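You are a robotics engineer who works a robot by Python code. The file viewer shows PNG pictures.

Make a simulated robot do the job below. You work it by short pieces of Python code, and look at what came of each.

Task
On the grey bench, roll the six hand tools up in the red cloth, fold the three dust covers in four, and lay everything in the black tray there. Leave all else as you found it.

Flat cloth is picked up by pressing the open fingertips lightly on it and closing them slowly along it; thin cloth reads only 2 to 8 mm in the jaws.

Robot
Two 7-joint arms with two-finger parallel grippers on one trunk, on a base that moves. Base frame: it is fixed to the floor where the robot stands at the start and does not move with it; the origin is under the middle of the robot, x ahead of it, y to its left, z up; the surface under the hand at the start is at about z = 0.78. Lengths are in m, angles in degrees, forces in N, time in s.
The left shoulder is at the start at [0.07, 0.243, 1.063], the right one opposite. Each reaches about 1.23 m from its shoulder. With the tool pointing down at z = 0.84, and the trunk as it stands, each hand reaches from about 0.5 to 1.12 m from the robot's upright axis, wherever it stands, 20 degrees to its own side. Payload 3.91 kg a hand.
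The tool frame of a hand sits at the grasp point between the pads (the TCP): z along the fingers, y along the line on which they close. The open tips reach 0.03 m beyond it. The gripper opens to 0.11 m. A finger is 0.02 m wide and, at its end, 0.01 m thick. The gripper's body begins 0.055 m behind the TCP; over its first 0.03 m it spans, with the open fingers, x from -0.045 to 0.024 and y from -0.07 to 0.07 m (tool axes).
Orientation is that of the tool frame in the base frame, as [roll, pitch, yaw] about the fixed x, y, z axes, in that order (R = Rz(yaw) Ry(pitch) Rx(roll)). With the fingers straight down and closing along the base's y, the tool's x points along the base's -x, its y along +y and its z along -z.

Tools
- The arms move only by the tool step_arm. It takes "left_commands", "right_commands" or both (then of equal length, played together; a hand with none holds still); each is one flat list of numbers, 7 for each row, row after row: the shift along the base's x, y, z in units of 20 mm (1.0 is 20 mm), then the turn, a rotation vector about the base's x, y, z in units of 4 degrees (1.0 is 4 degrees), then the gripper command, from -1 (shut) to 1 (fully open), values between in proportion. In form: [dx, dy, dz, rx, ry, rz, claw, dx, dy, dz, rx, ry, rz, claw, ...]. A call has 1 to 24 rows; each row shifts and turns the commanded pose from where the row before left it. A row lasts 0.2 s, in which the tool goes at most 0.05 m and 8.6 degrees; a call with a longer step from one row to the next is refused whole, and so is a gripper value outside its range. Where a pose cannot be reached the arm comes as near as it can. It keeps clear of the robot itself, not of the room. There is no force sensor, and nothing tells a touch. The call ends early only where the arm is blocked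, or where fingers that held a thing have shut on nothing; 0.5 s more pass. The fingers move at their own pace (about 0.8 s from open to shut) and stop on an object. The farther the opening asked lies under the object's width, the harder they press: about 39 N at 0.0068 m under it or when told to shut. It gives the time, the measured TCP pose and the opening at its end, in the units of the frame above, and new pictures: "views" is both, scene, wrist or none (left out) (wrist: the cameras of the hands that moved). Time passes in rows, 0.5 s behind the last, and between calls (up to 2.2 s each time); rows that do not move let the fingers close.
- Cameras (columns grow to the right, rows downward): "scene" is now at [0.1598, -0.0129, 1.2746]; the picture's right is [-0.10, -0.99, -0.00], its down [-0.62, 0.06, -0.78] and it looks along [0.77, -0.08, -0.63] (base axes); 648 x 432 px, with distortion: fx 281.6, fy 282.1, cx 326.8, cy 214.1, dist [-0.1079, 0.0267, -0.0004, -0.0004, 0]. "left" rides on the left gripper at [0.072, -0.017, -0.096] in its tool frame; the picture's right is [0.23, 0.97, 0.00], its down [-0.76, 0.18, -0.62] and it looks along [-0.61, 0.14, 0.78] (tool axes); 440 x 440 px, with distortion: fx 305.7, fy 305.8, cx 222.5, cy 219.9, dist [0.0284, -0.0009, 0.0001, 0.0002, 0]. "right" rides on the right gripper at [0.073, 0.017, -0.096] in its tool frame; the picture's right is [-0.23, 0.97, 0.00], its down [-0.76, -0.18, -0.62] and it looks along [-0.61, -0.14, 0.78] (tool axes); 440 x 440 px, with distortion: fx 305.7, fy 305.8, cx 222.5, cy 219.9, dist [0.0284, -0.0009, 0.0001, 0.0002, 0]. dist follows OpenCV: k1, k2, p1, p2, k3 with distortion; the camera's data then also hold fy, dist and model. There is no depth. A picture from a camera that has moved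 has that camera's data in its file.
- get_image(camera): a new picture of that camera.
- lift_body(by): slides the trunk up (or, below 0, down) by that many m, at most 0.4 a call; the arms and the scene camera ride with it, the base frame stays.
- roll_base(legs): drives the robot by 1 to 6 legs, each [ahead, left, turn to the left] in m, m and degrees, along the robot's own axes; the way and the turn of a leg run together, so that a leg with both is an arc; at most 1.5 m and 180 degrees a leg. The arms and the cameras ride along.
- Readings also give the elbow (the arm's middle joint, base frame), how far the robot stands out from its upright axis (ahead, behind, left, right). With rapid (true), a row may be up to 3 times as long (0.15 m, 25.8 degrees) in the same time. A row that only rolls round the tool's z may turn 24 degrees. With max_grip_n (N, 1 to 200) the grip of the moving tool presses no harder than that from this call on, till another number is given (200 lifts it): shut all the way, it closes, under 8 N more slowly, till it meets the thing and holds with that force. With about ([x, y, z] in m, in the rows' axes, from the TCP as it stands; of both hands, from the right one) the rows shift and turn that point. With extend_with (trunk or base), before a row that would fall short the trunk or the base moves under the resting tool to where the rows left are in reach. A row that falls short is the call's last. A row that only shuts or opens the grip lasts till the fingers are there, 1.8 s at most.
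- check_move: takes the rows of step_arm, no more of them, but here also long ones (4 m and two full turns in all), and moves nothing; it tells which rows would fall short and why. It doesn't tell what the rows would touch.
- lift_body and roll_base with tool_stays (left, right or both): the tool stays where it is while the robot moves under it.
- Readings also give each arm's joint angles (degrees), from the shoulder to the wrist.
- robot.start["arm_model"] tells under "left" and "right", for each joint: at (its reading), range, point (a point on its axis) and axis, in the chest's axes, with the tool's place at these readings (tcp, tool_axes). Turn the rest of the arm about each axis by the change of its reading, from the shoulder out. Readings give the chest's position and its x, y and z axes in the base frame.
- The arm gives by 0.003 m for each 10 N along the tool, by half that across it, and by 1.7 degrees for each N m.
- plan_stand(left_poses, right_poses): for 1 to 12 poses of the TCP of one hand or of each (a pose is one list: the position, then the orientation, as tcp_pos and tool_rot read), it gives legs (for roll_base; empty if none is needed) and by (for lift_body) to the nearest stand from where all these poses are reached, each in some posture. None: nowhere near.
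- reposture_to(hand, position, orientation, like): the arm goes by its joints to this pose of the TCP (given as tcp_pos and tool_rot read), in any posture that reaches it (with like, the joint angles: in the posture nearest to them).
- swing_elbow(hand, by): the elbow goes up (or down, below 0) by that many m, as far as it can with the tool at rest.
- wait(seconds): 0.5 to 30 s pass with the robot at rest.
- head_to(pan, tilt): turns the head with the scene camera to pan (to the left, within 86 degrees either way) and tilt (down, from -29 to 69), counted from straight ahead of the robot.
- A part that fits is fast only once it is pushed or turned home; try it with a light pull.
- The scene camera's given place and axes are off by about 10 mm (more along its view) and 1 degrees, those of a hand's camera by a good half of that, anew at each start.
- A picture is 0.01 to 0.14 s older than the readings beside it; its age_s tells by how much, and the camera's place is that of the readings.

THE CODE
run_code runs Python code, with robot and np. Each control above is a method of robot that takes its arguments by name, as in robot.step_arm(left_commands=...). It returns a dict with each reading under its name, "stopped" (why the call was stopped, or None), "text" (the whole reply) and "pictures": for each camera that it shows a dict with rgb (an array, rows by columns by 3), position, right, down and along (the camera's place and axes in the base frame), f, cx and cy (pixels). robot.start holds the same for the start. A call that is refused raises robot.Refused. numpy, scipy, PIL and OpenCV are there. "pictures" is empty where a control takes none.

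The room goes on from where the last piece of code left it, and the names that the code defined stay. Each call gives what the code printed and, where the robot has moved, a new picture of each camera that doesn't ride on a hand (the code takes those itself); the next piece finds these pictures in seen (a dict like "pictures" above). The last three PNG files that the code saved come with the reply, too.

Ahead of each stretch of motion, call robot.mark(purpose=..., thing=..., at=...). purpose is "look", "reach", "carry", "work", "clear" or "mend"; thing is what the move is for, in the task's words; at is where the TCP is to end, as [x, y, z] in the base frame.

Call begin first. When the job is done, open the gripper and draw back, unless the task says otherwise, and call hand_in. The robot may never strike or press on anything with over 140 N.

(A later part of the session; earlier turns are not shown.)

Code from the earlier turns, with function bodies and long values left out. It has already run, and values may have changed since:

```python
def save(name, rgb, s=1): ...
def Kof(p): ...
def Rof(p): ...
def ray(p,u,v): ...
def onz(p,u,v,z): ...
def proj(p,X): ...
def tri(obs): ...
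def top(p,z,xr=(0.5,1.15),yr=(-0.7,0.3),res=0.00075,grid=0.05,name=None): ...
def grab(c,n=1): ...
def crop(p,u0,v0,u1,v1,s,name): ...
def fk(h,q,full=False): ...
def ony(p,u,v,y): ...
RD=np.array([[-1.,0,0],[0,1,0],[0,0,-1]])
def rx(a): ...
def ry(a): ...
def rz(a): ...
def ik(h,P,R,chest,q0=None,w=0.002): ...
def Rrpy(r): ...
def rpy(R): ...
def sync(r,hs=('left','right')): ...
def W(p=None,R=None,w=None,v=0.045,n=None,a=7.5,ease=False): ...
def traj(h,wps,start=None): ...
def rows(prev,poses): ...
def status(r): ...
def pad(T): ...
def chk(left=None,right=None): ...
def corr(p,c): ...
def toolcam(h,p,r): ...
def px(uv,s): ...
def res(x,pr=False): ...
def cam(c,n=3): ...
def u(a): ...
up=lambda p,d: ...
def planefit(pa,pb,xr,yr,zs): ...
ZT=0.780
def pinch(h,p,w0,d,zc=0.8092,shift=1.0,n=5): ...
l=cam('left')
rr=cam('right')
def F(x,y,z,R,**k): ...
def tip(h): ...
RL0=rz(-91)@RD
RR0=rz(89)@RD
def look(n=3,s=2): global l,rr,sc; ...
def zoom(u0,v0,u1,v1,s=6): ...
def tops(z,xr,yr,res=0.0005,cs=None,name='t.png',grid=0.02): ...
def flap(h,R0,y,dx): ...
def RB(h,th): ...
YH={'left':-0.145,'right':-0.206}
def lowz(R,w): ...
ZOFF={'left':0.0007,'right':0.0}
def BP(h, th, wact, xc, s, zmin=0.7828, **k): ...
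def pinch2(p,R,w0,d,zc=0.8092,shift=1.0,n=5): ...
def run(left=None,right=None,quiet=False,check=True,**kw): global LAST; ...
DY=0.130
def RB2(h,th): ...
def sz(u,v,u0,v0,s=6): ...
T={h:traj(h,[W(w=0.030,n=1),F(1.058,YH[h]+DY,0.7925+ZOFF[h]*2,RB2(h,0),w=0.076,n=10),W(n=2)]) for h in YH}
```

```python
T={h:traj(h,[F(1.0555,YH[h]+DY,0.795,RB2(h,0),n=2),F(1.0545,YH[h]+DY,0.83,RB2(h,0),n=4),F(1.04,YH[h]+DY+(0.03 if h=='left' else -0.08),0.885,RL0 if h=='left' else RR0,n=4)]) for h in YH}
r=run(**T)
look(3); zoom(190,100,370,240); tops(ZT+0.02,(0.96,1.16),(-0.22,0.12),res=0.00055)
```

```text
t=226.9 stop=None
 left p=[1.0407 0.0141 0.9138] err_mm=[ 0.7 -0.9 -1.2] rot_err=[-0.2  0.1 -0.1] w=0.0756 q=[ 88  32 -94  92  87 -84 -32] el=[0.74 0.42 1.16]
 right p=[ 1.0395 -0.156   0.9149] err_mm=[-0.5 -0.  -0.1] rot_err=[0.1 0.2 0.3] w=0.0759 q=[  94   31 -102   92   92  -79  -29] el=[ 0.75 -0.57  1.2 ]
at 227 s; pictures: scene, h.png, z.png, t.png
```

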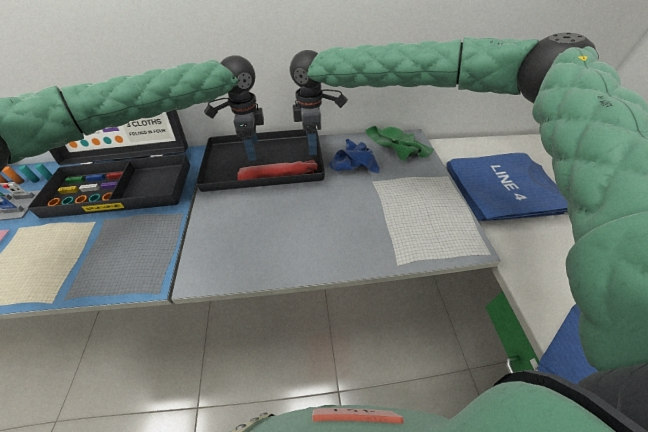

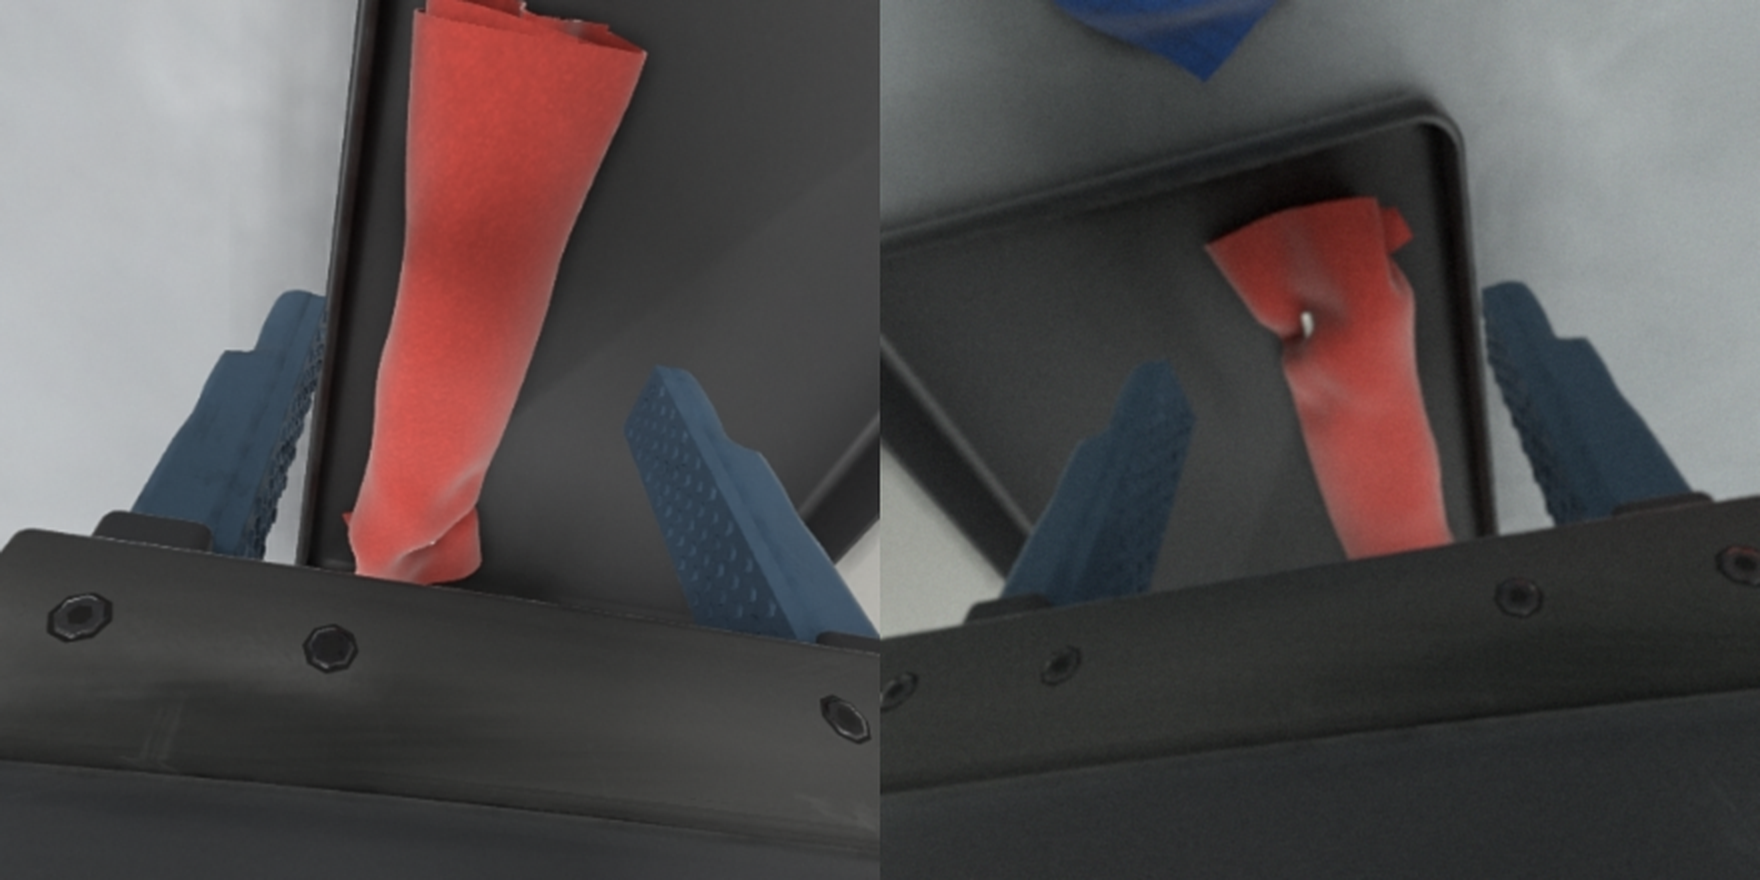

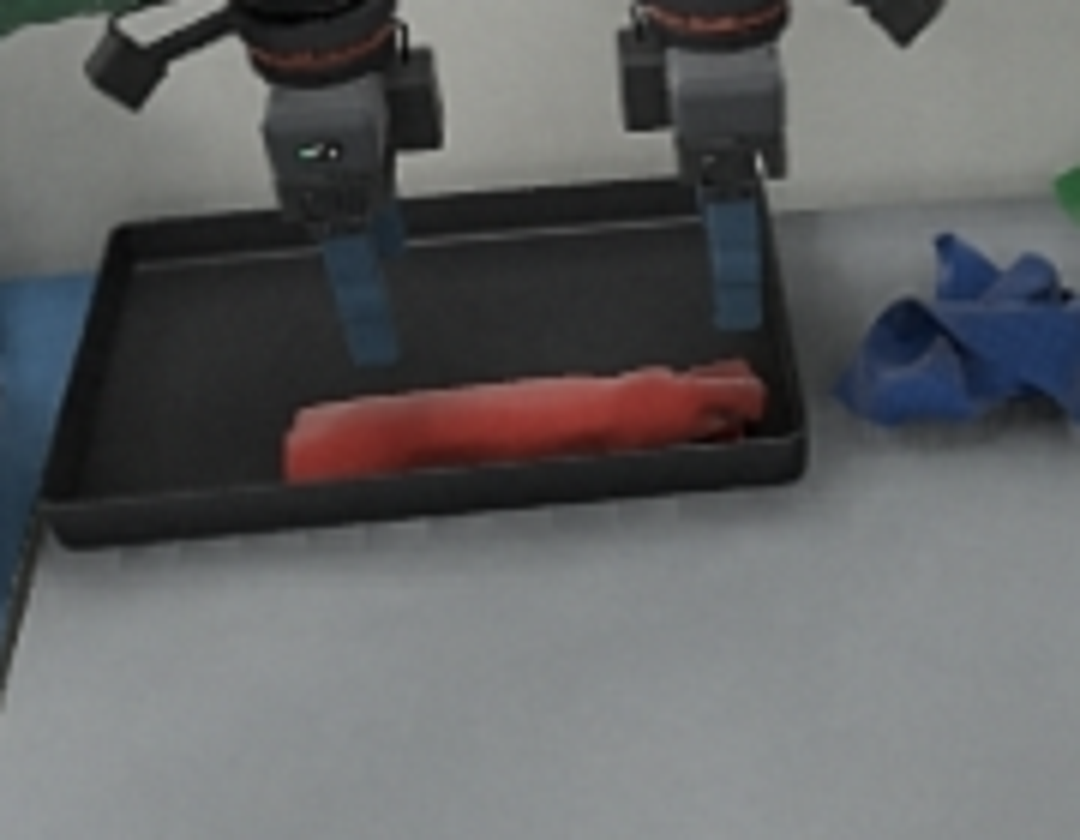

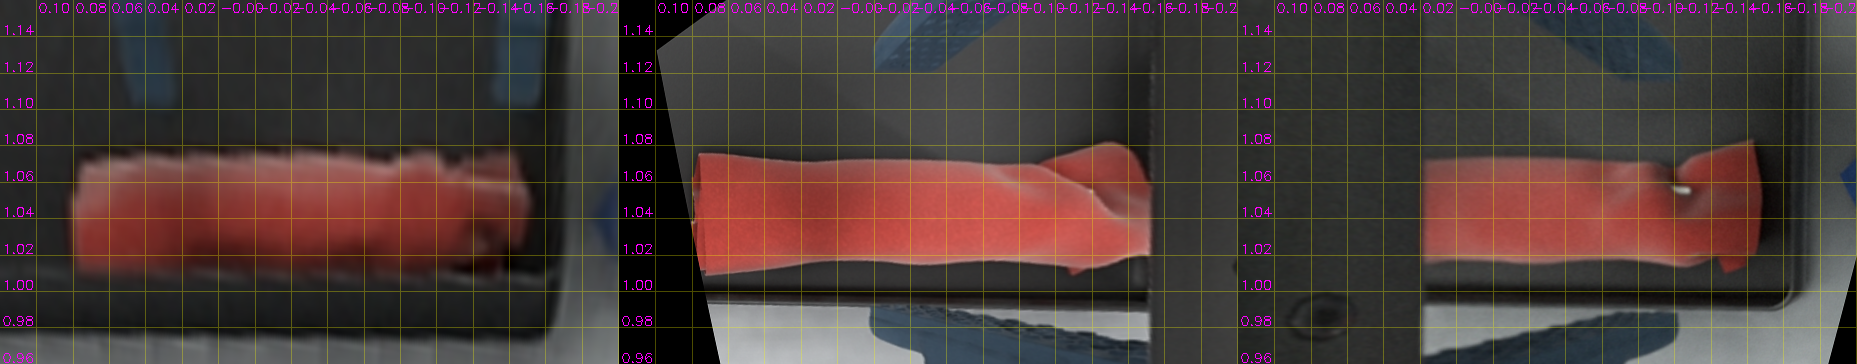

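```python
crop(rr,150,85,290,215,7,'a.png'); crop(l,165,210,255,300,8,'b.png')
print(tri([(l,*px((432,543),2)),(rr,*px((1305-880,314),2))]))
top(sc,ZT+0.001,xr=(0.62,1.26),yr=(-0.62,-0.18),res=0.0006,grid=0.02,name='t.png')
```

```text
(array([ 1.05389537, -0.1317758 ,  0.80729874]), [np.float64(0.00047502880091200654), np.float64(0.0004750288009121219)])
at 227 s; pictures: a.png, b.png, t.png
```

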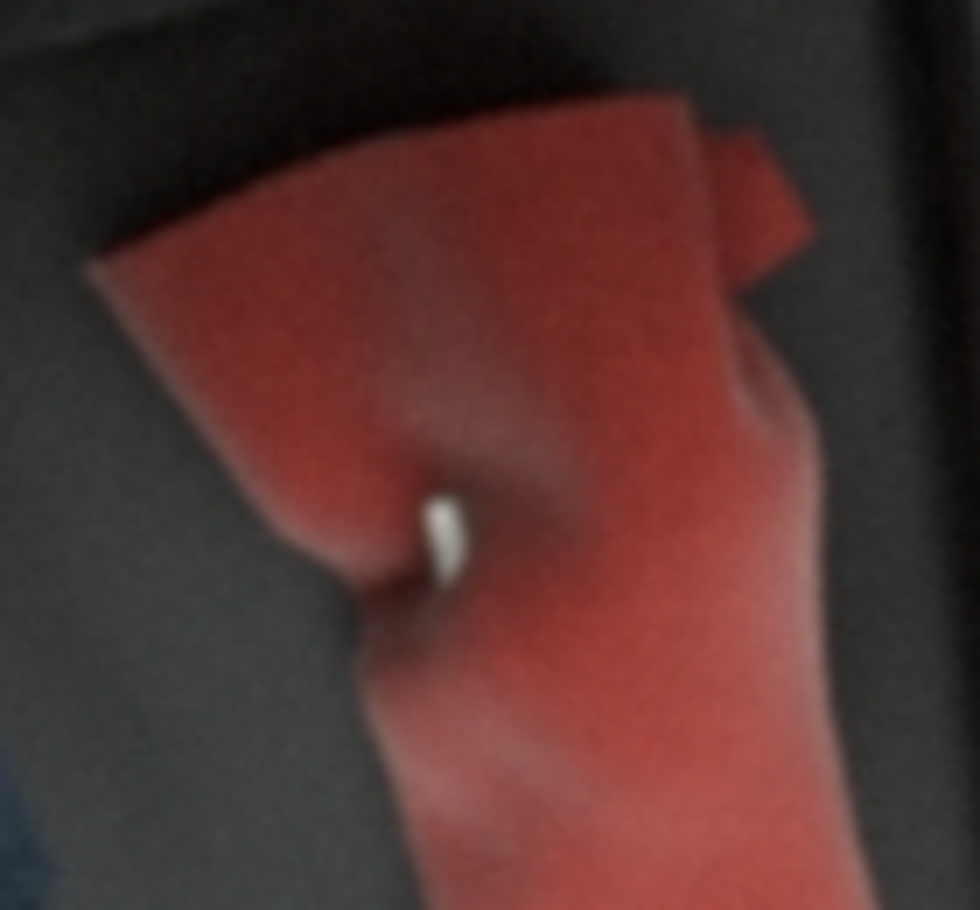

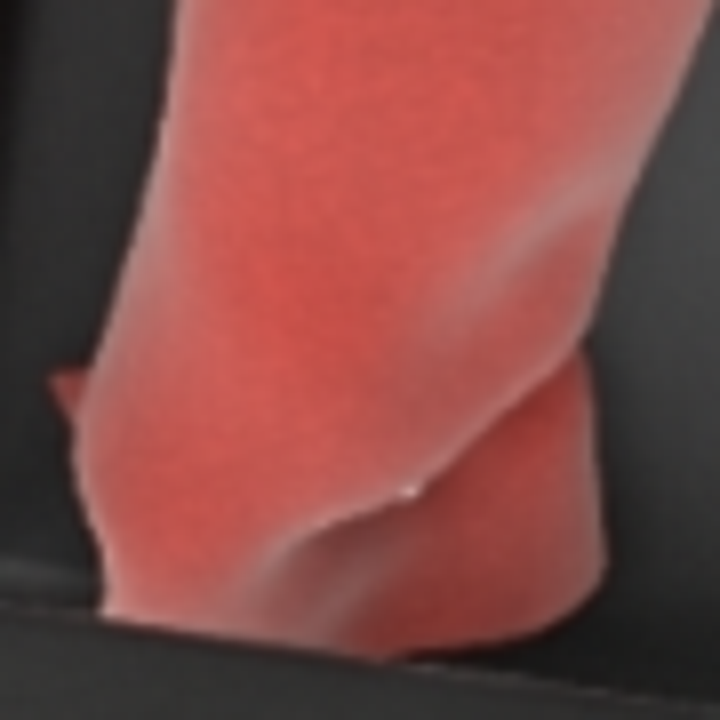

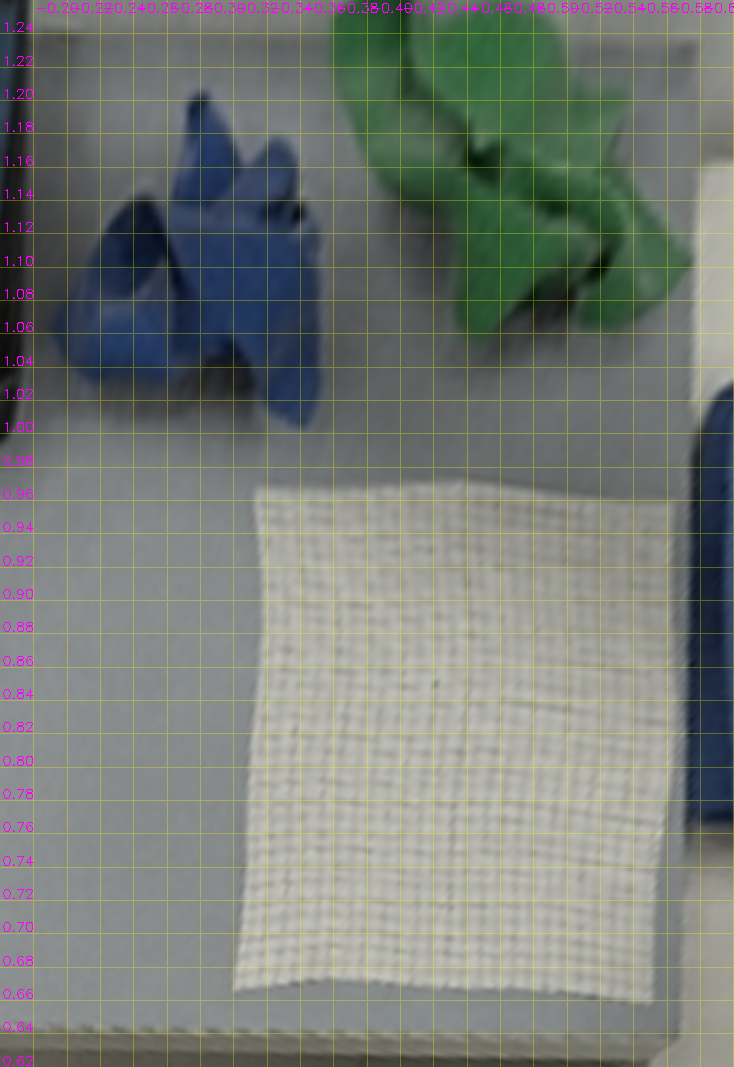

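```python
robot.mark(purpose='reach',thing='white dust cover',at=[0.818,-0.352,0.835])
RLw=rz(-92.3)@RD; RRw=rz(87.7)@RD
tl=traj('left',[W([0.92,-0.2,0.905],n=6),W([0.825,-0.345,0.87],RLw,0.036,n=5)])
tr=traj('right',[W([0.92,-0.40,0.905],n=6),W([0.815,-0.548,0.87],RRw,0.036,n=5)])
r=run(tl,tr)
look(3); tops(ZT+0.001,(0.63,1.0),(-0.62,-0.28),res=0.00055)
```

```text
t=230.1 stop=None
 left p=[ 0.825  -0.3479  0.8683] err_mm=[ 0.  -2.9 -1.7] rot_err=[0.1 0.1 0.1] w=0.0362 q=[ 83   3 -96  96  82 -84   1] el=[0.81 0.16 1.12]
 right p=[ 0.8137 -0.5496  0.8696] err_mm=[-1.3 -1.6 -0.4] rot_err=[0.1 0.2 0.3] w=0.0359 q=[  94   78 -108  119   83  -77  -46] el=[ 0.42 -0.84  1.18]
at 230 s; pictures: scene, h.png, t.png
```

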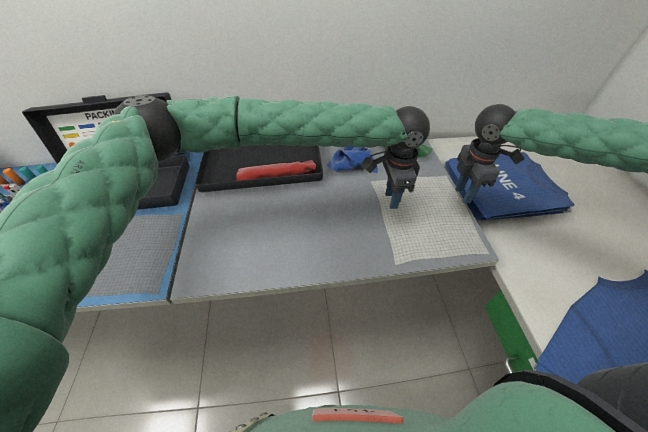

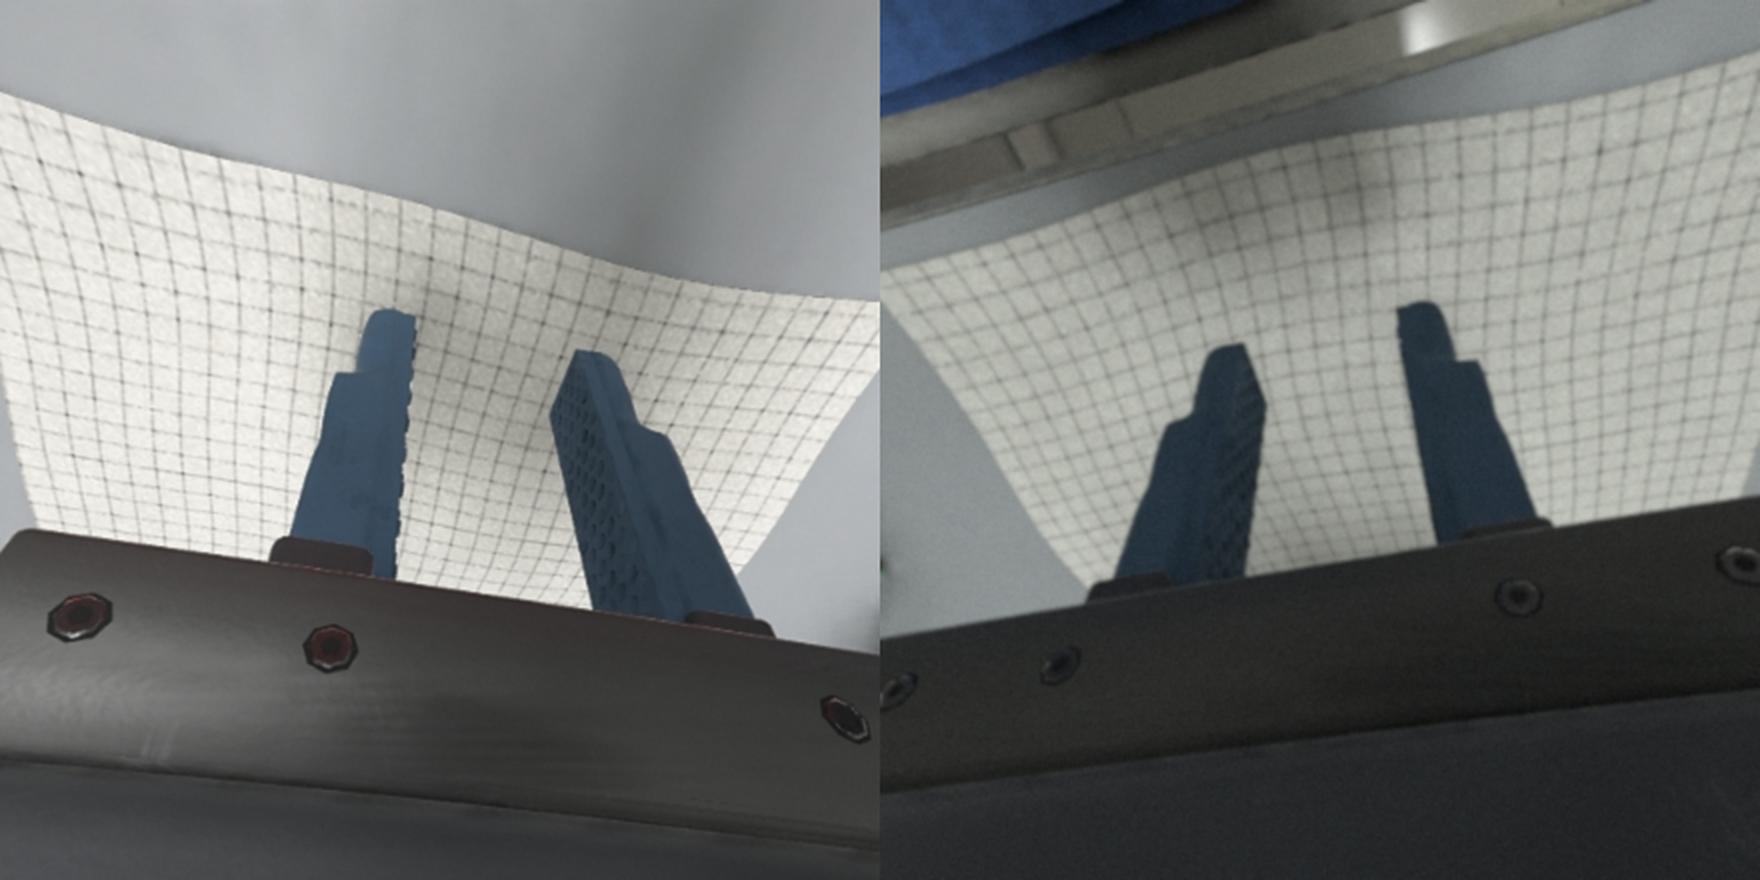

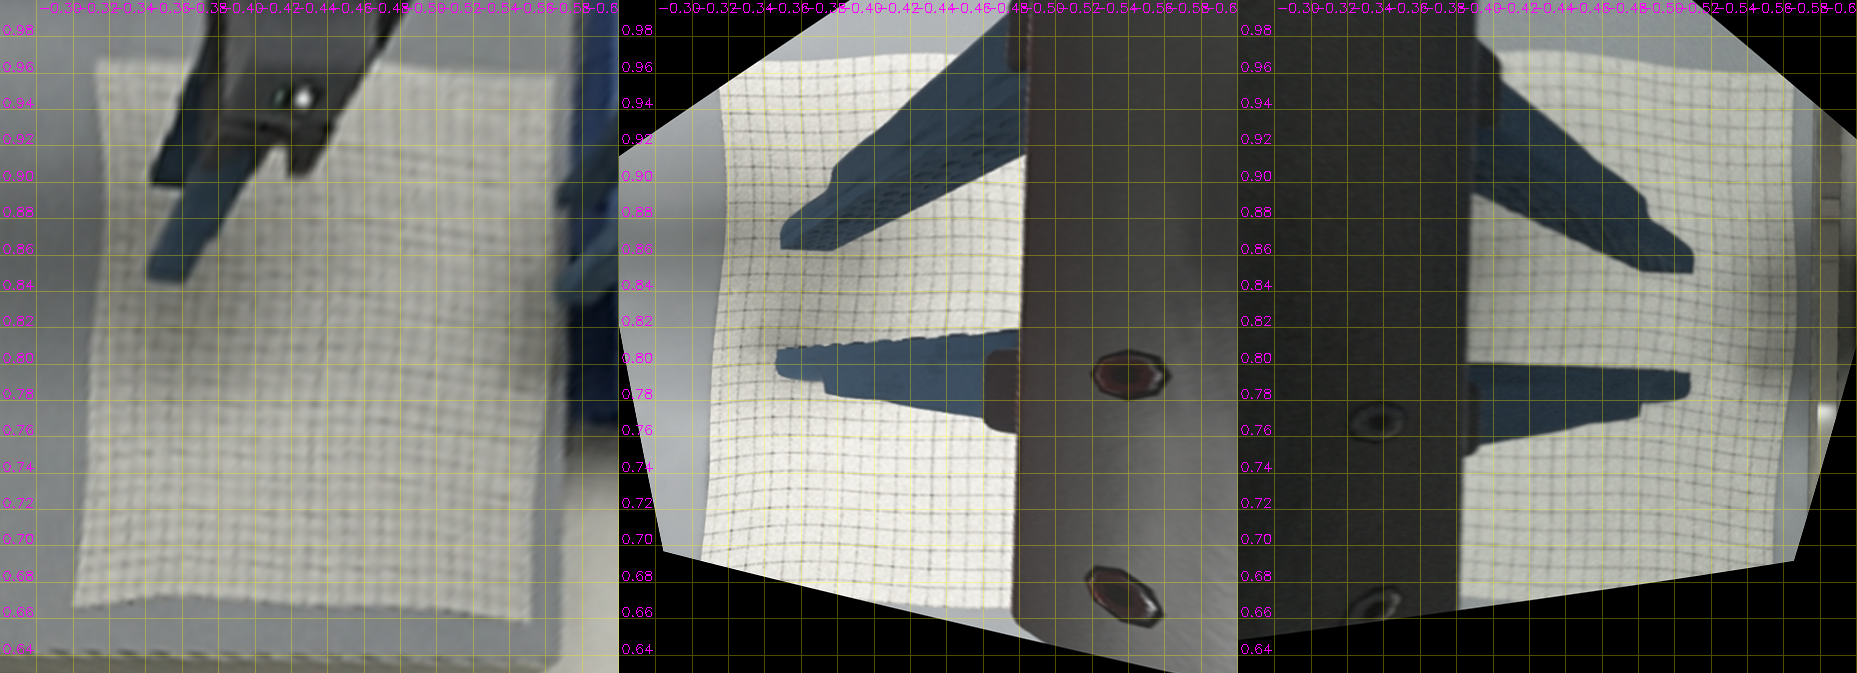

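```python
robot.mark(purpose='reach',thing='white dust cover',at=[0.818,-0.358,0.81])
def pinch3(p,R,w0,zc=0.8082,n=6,nd=3):
    p=np.array([p[0],p[1],zc])
    return [W(up(p,0.008),R,w0,n=nd),W(p,n=2),W(n=1),W(w=0.008,n=n),W(w=0.0,n=1),W(n=2)]
tl=traj('left',pinch3((0.8185,-0.356),RLw,0.036,zc=0.8088))
tr=traj('right',pinch3((0.8115,-0.560),RRw,0.036))
r=run(tl,tr,max_grip_n=200)
look(3); tops(ZT+0.001,(0.63,1.0),(-0.62,-0.28),res=0.00055)
```

```text
t=234.8 stop=None
 left p=[ 0.8184 -0.3584  0.8113] err_mm=[-0.1 -2.4  2.5] rot_err=[ 0.2 -0.1 -0. ] w=0.0019 q=[ 80   1 -99  93  79 -82   1] el=[0.8  0.14 1.09]
 right p=[ 0.8105 -0.5602  0.8118] err_mm=[-1.  -0.2  3.6] rot_err=[-0.  -0.1  0. ] w=0.0019 q=[  89   77 -110  117   80  -72  -46] el=[ 0.42 -0.84  1.17]
at 235 s; pictures: scene, h.png, t.png
```

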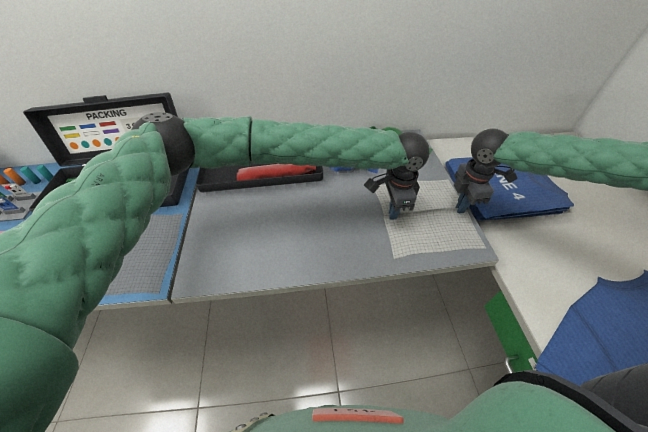

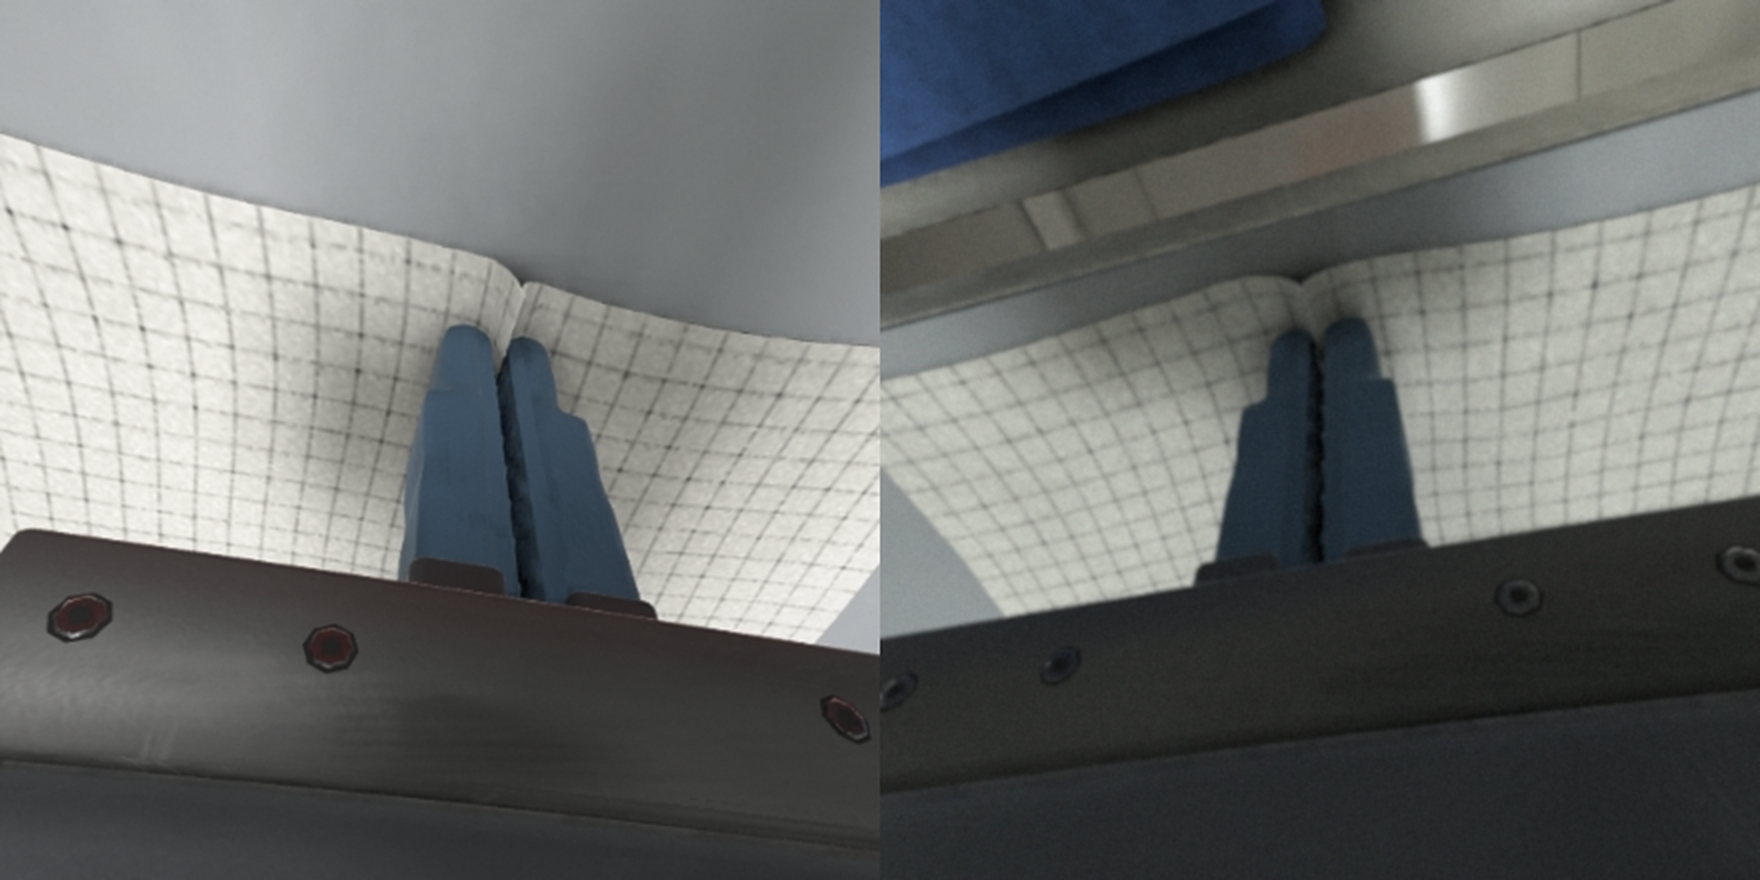

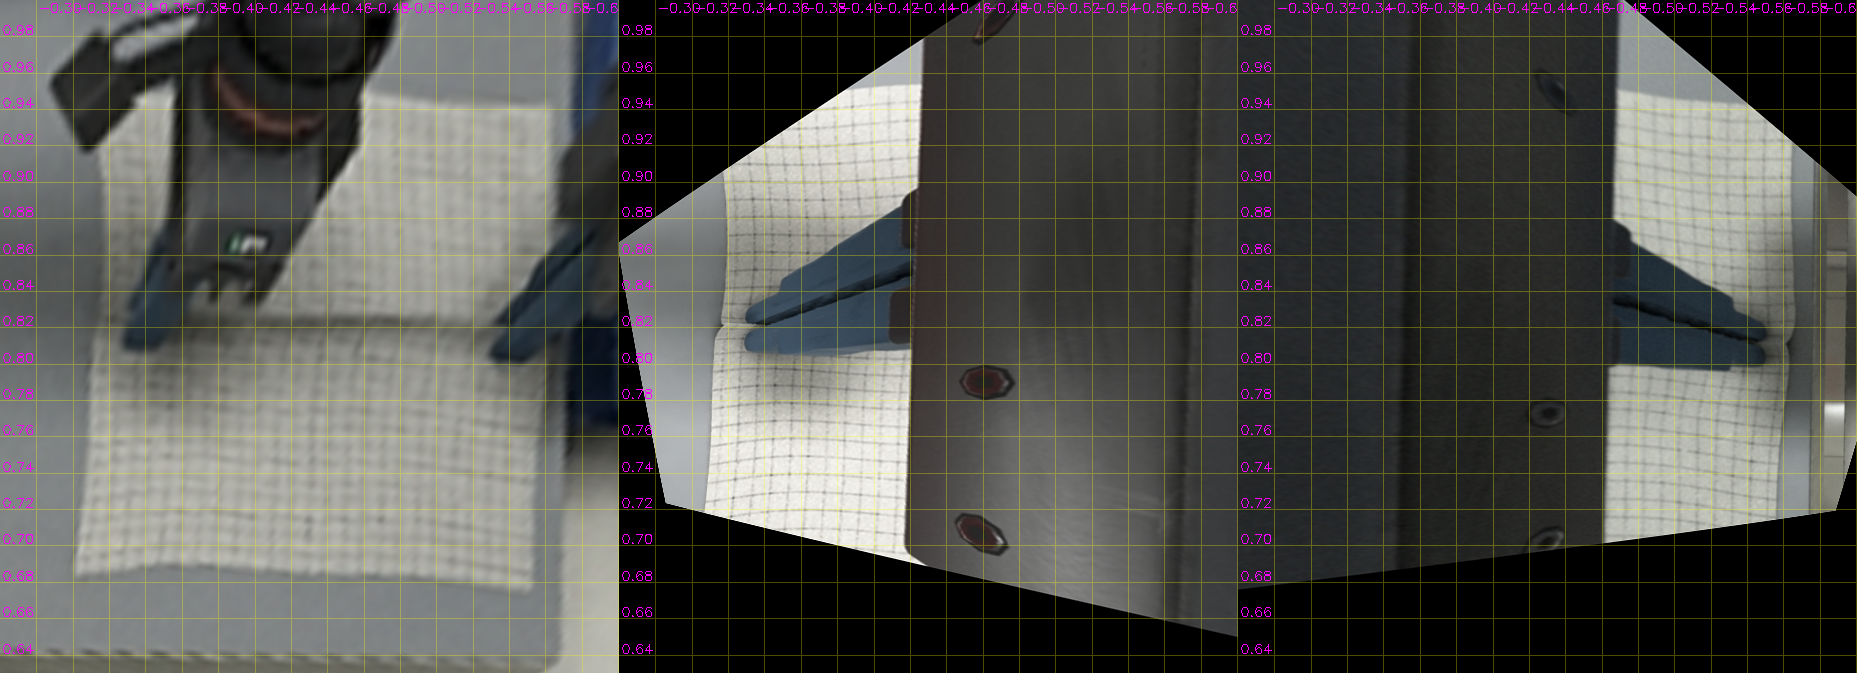

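```python
robot.mark(purpose='work',thing='white dust cover, first fold',at=[0.70,-0.15,0.97])
def pair(c,half,yaw=0,th=0,beta=0,**k):
    # fingertips of both hands at c +- half along the (yawed) y axis, cameras outward
    d=rz(yaw)@np.array([0,1.,0]); c=np.array(c,float)
    return {'left':F(*(c+d*half),rz(yaw)@ry(th)@rx(-beta)@rz(-90)@RD,**k),'right':F(*(c-d*half),rz(yaw)@ry(th)@rx(beta)@rz(90)@RD,**k)}
def both(ps): return {h:traj(h,[p[h] for p in ps]) for h in ('left','right')}
hf=0.1025
T=both([pair((0.815,-0.458,0.82),hf,-2,n=3),pair((0.812,-0.452,0.89),hf+0.001,-2,n=4),pair((0.79,-0.41,0.94),hf+0.001,-1,n=4),pair((0.70,-0.25,0.94),hf+0.001,0,n=8)])
r=run(**T)
look(2); zoom(280,150,460,290)
```

```text
t=239.1 stop=None
 left p=[ 0.6993 -0.1486  0.9688] err_mm=[-0.7 -2.1 -1.2] rot_err=[-0.2  0.1  0.2] w=0.0019 q=[ 89  24 -92 128  88 -89  14] el=[0.78 0.35 1.18]
 right p=[ 0.6997 -0.3536  0.9704] err_mm=[-0.3 -0.1  0.4] rot_err=[ 0.2  0.2 -0.2] w=0.0019 q=[ 100   68 -104  140   89  -84  -18] el=[ 0.5  -0.81  1.22]
at 240 s; pictures: scene, h.png, z.png
```

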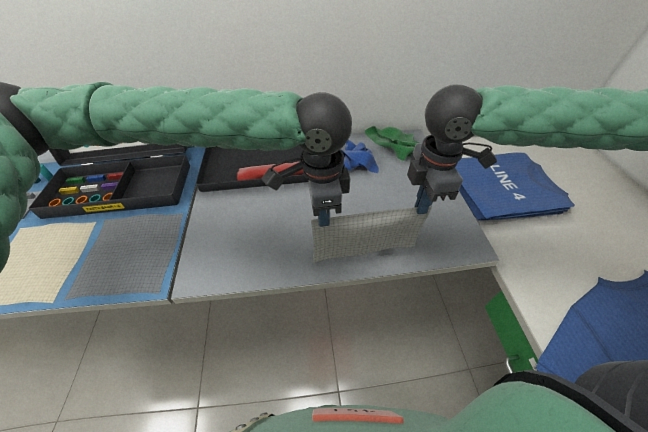

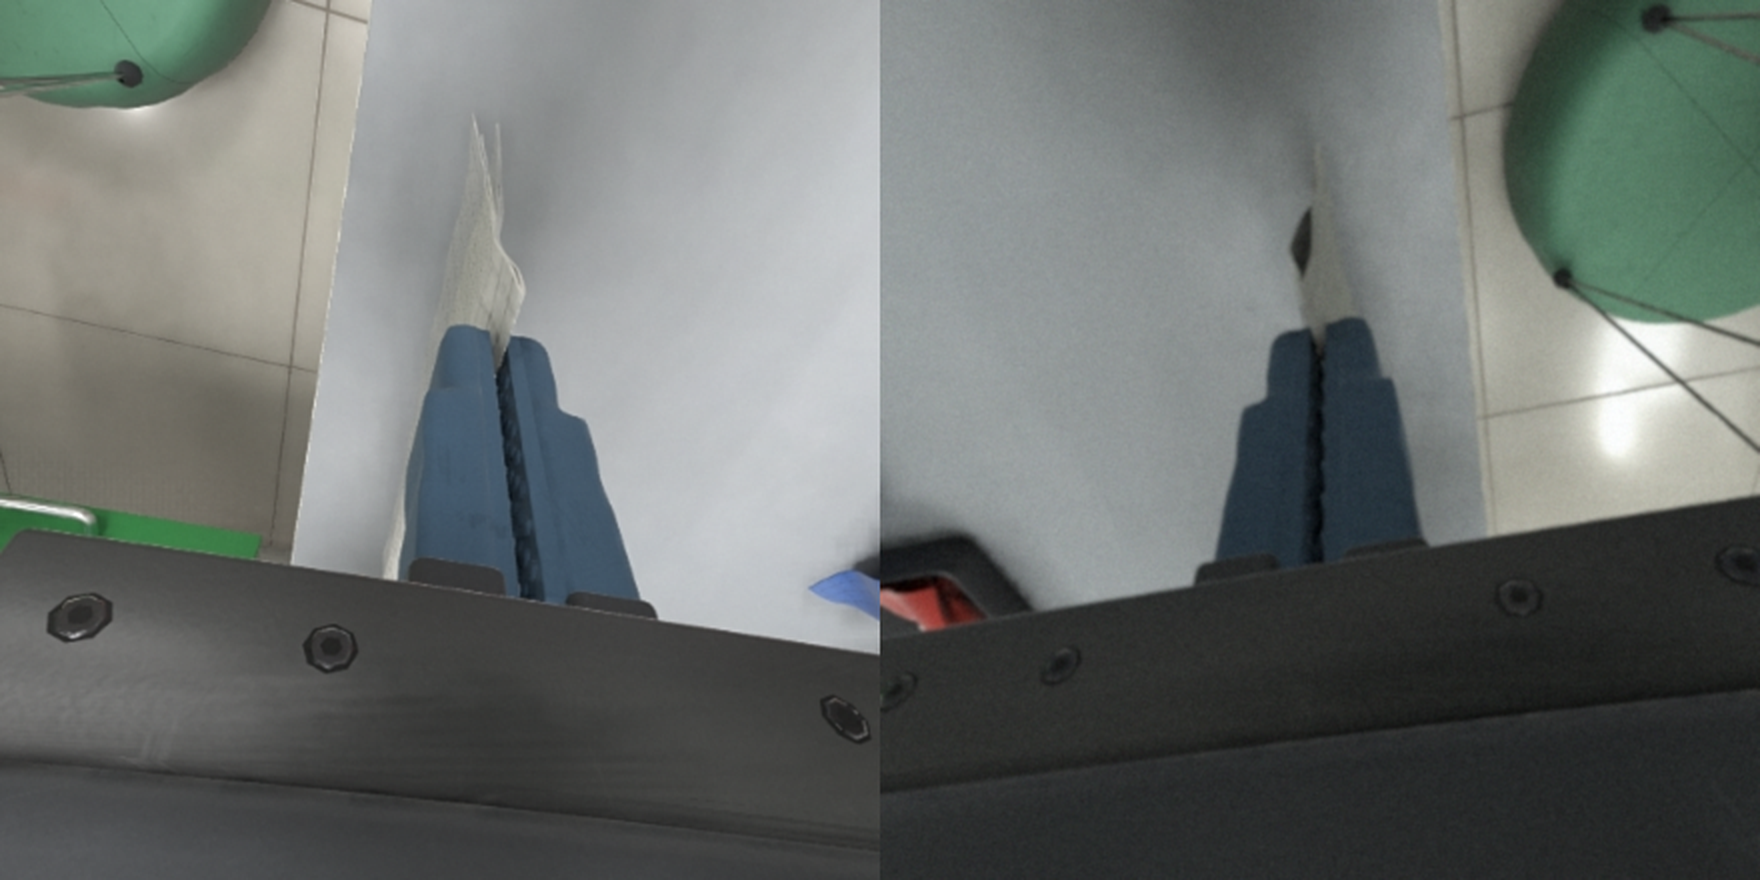

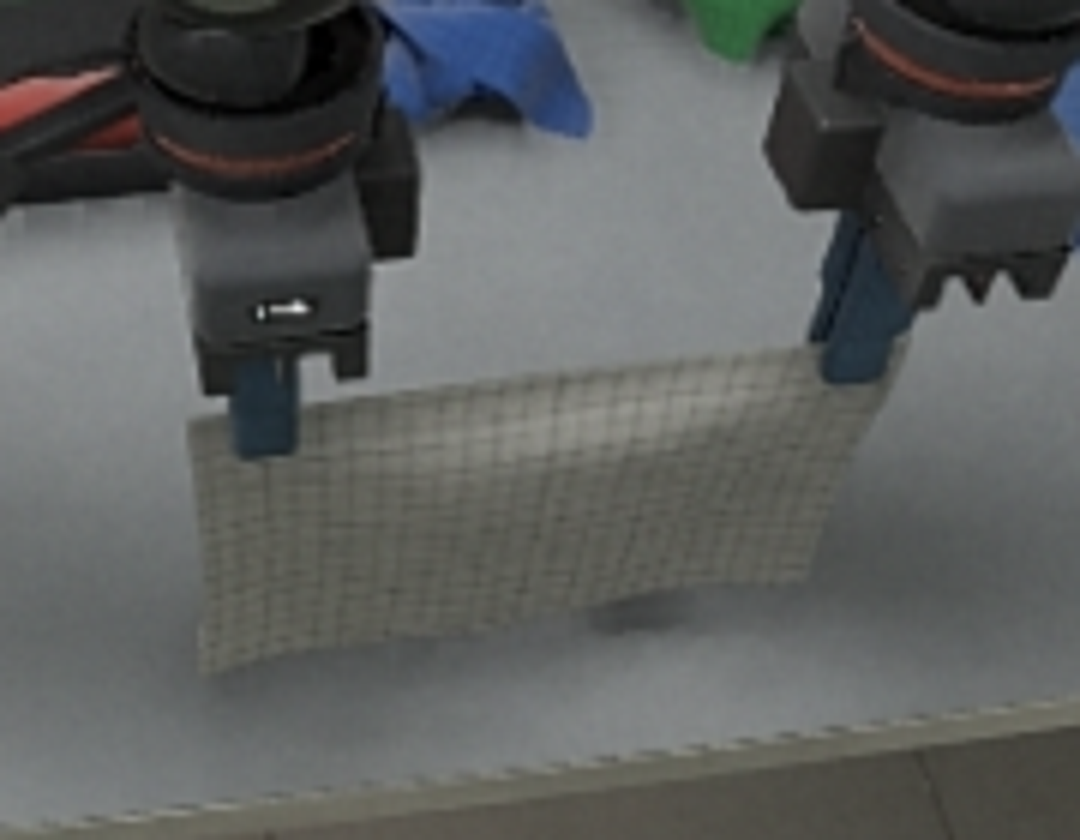

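```python
robot.mark(purpose='work',thing='white dust cover, first fold',at=[0.886,-0.147,0.813])
h2=hf+0.001
T=both([pair((0.708,-0.25,0.918),h2,0,5,n=2),pair((0.735,-0.25,0.892),h2,0,14,n=2),pair((0.78,-0.25,0.85),h2,0,28,n=3),pair((0.825,-0.25,0.815),h2,0,40,n=3),pair((0.852,-0.25,0.797),h2,0,46,n=2),pair((0.866,-0.25,0.7925),h2,0,46,n=2)])
r=run(**T,quiet=True)
robot.mark(purpose='clear',thing='white dust cover',at=[0.90,-0.147,0.85])
def release(c,half,yaw,th,wo=0.016,back=0.026,beta=0):
    c=np.array(c,float); Rr=rz(yaw)@ry(th); sg=np.sign(th)
    c2=c-sg*(Rr@np.array([1.,0,0]))*(wo-0.002)/2; c3=c2+(Rr@np.array([0,0,1.]))*back
    return [pair(c2,half,yaw,th,beta,w=wo,n=2),pair(c2,half,yaw,th,beta,n=1),pair(c3,half,yaw,th,beta,n=3)]
T=both(release((0.866,-0.25,0.7925),h2,0,46))
r=run(**T)
look(2); zoom(280,150,460,290); tops(ZT+0.002,(0.66,0.96),(-0.42,-0.08),res=0.00055)
```

```text
t=245.9 stop=None
 left p=[ 0.9022 -0.1476  0.8344] err_mm=[ 0.8 -1.1 -2. ] rot_err=[-0.1  0.2 -0.2] w=0.0159 q=[  75   17  -91   80  118 -103  -24] el=[0.78 0.28 1.05]
 right p=[ 0.9008 -0.3533  0.8351] err_mm=[-0.6  0.2 -1.3] rot_err=[0.1 0.3 0.2] w=0.0159 q=[  87   44 -108   90  120 -102  -45] el=[ 0.68 -0.67  1.15]
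at 246 s; pictures: scene, h.png, z.png, t.png
```

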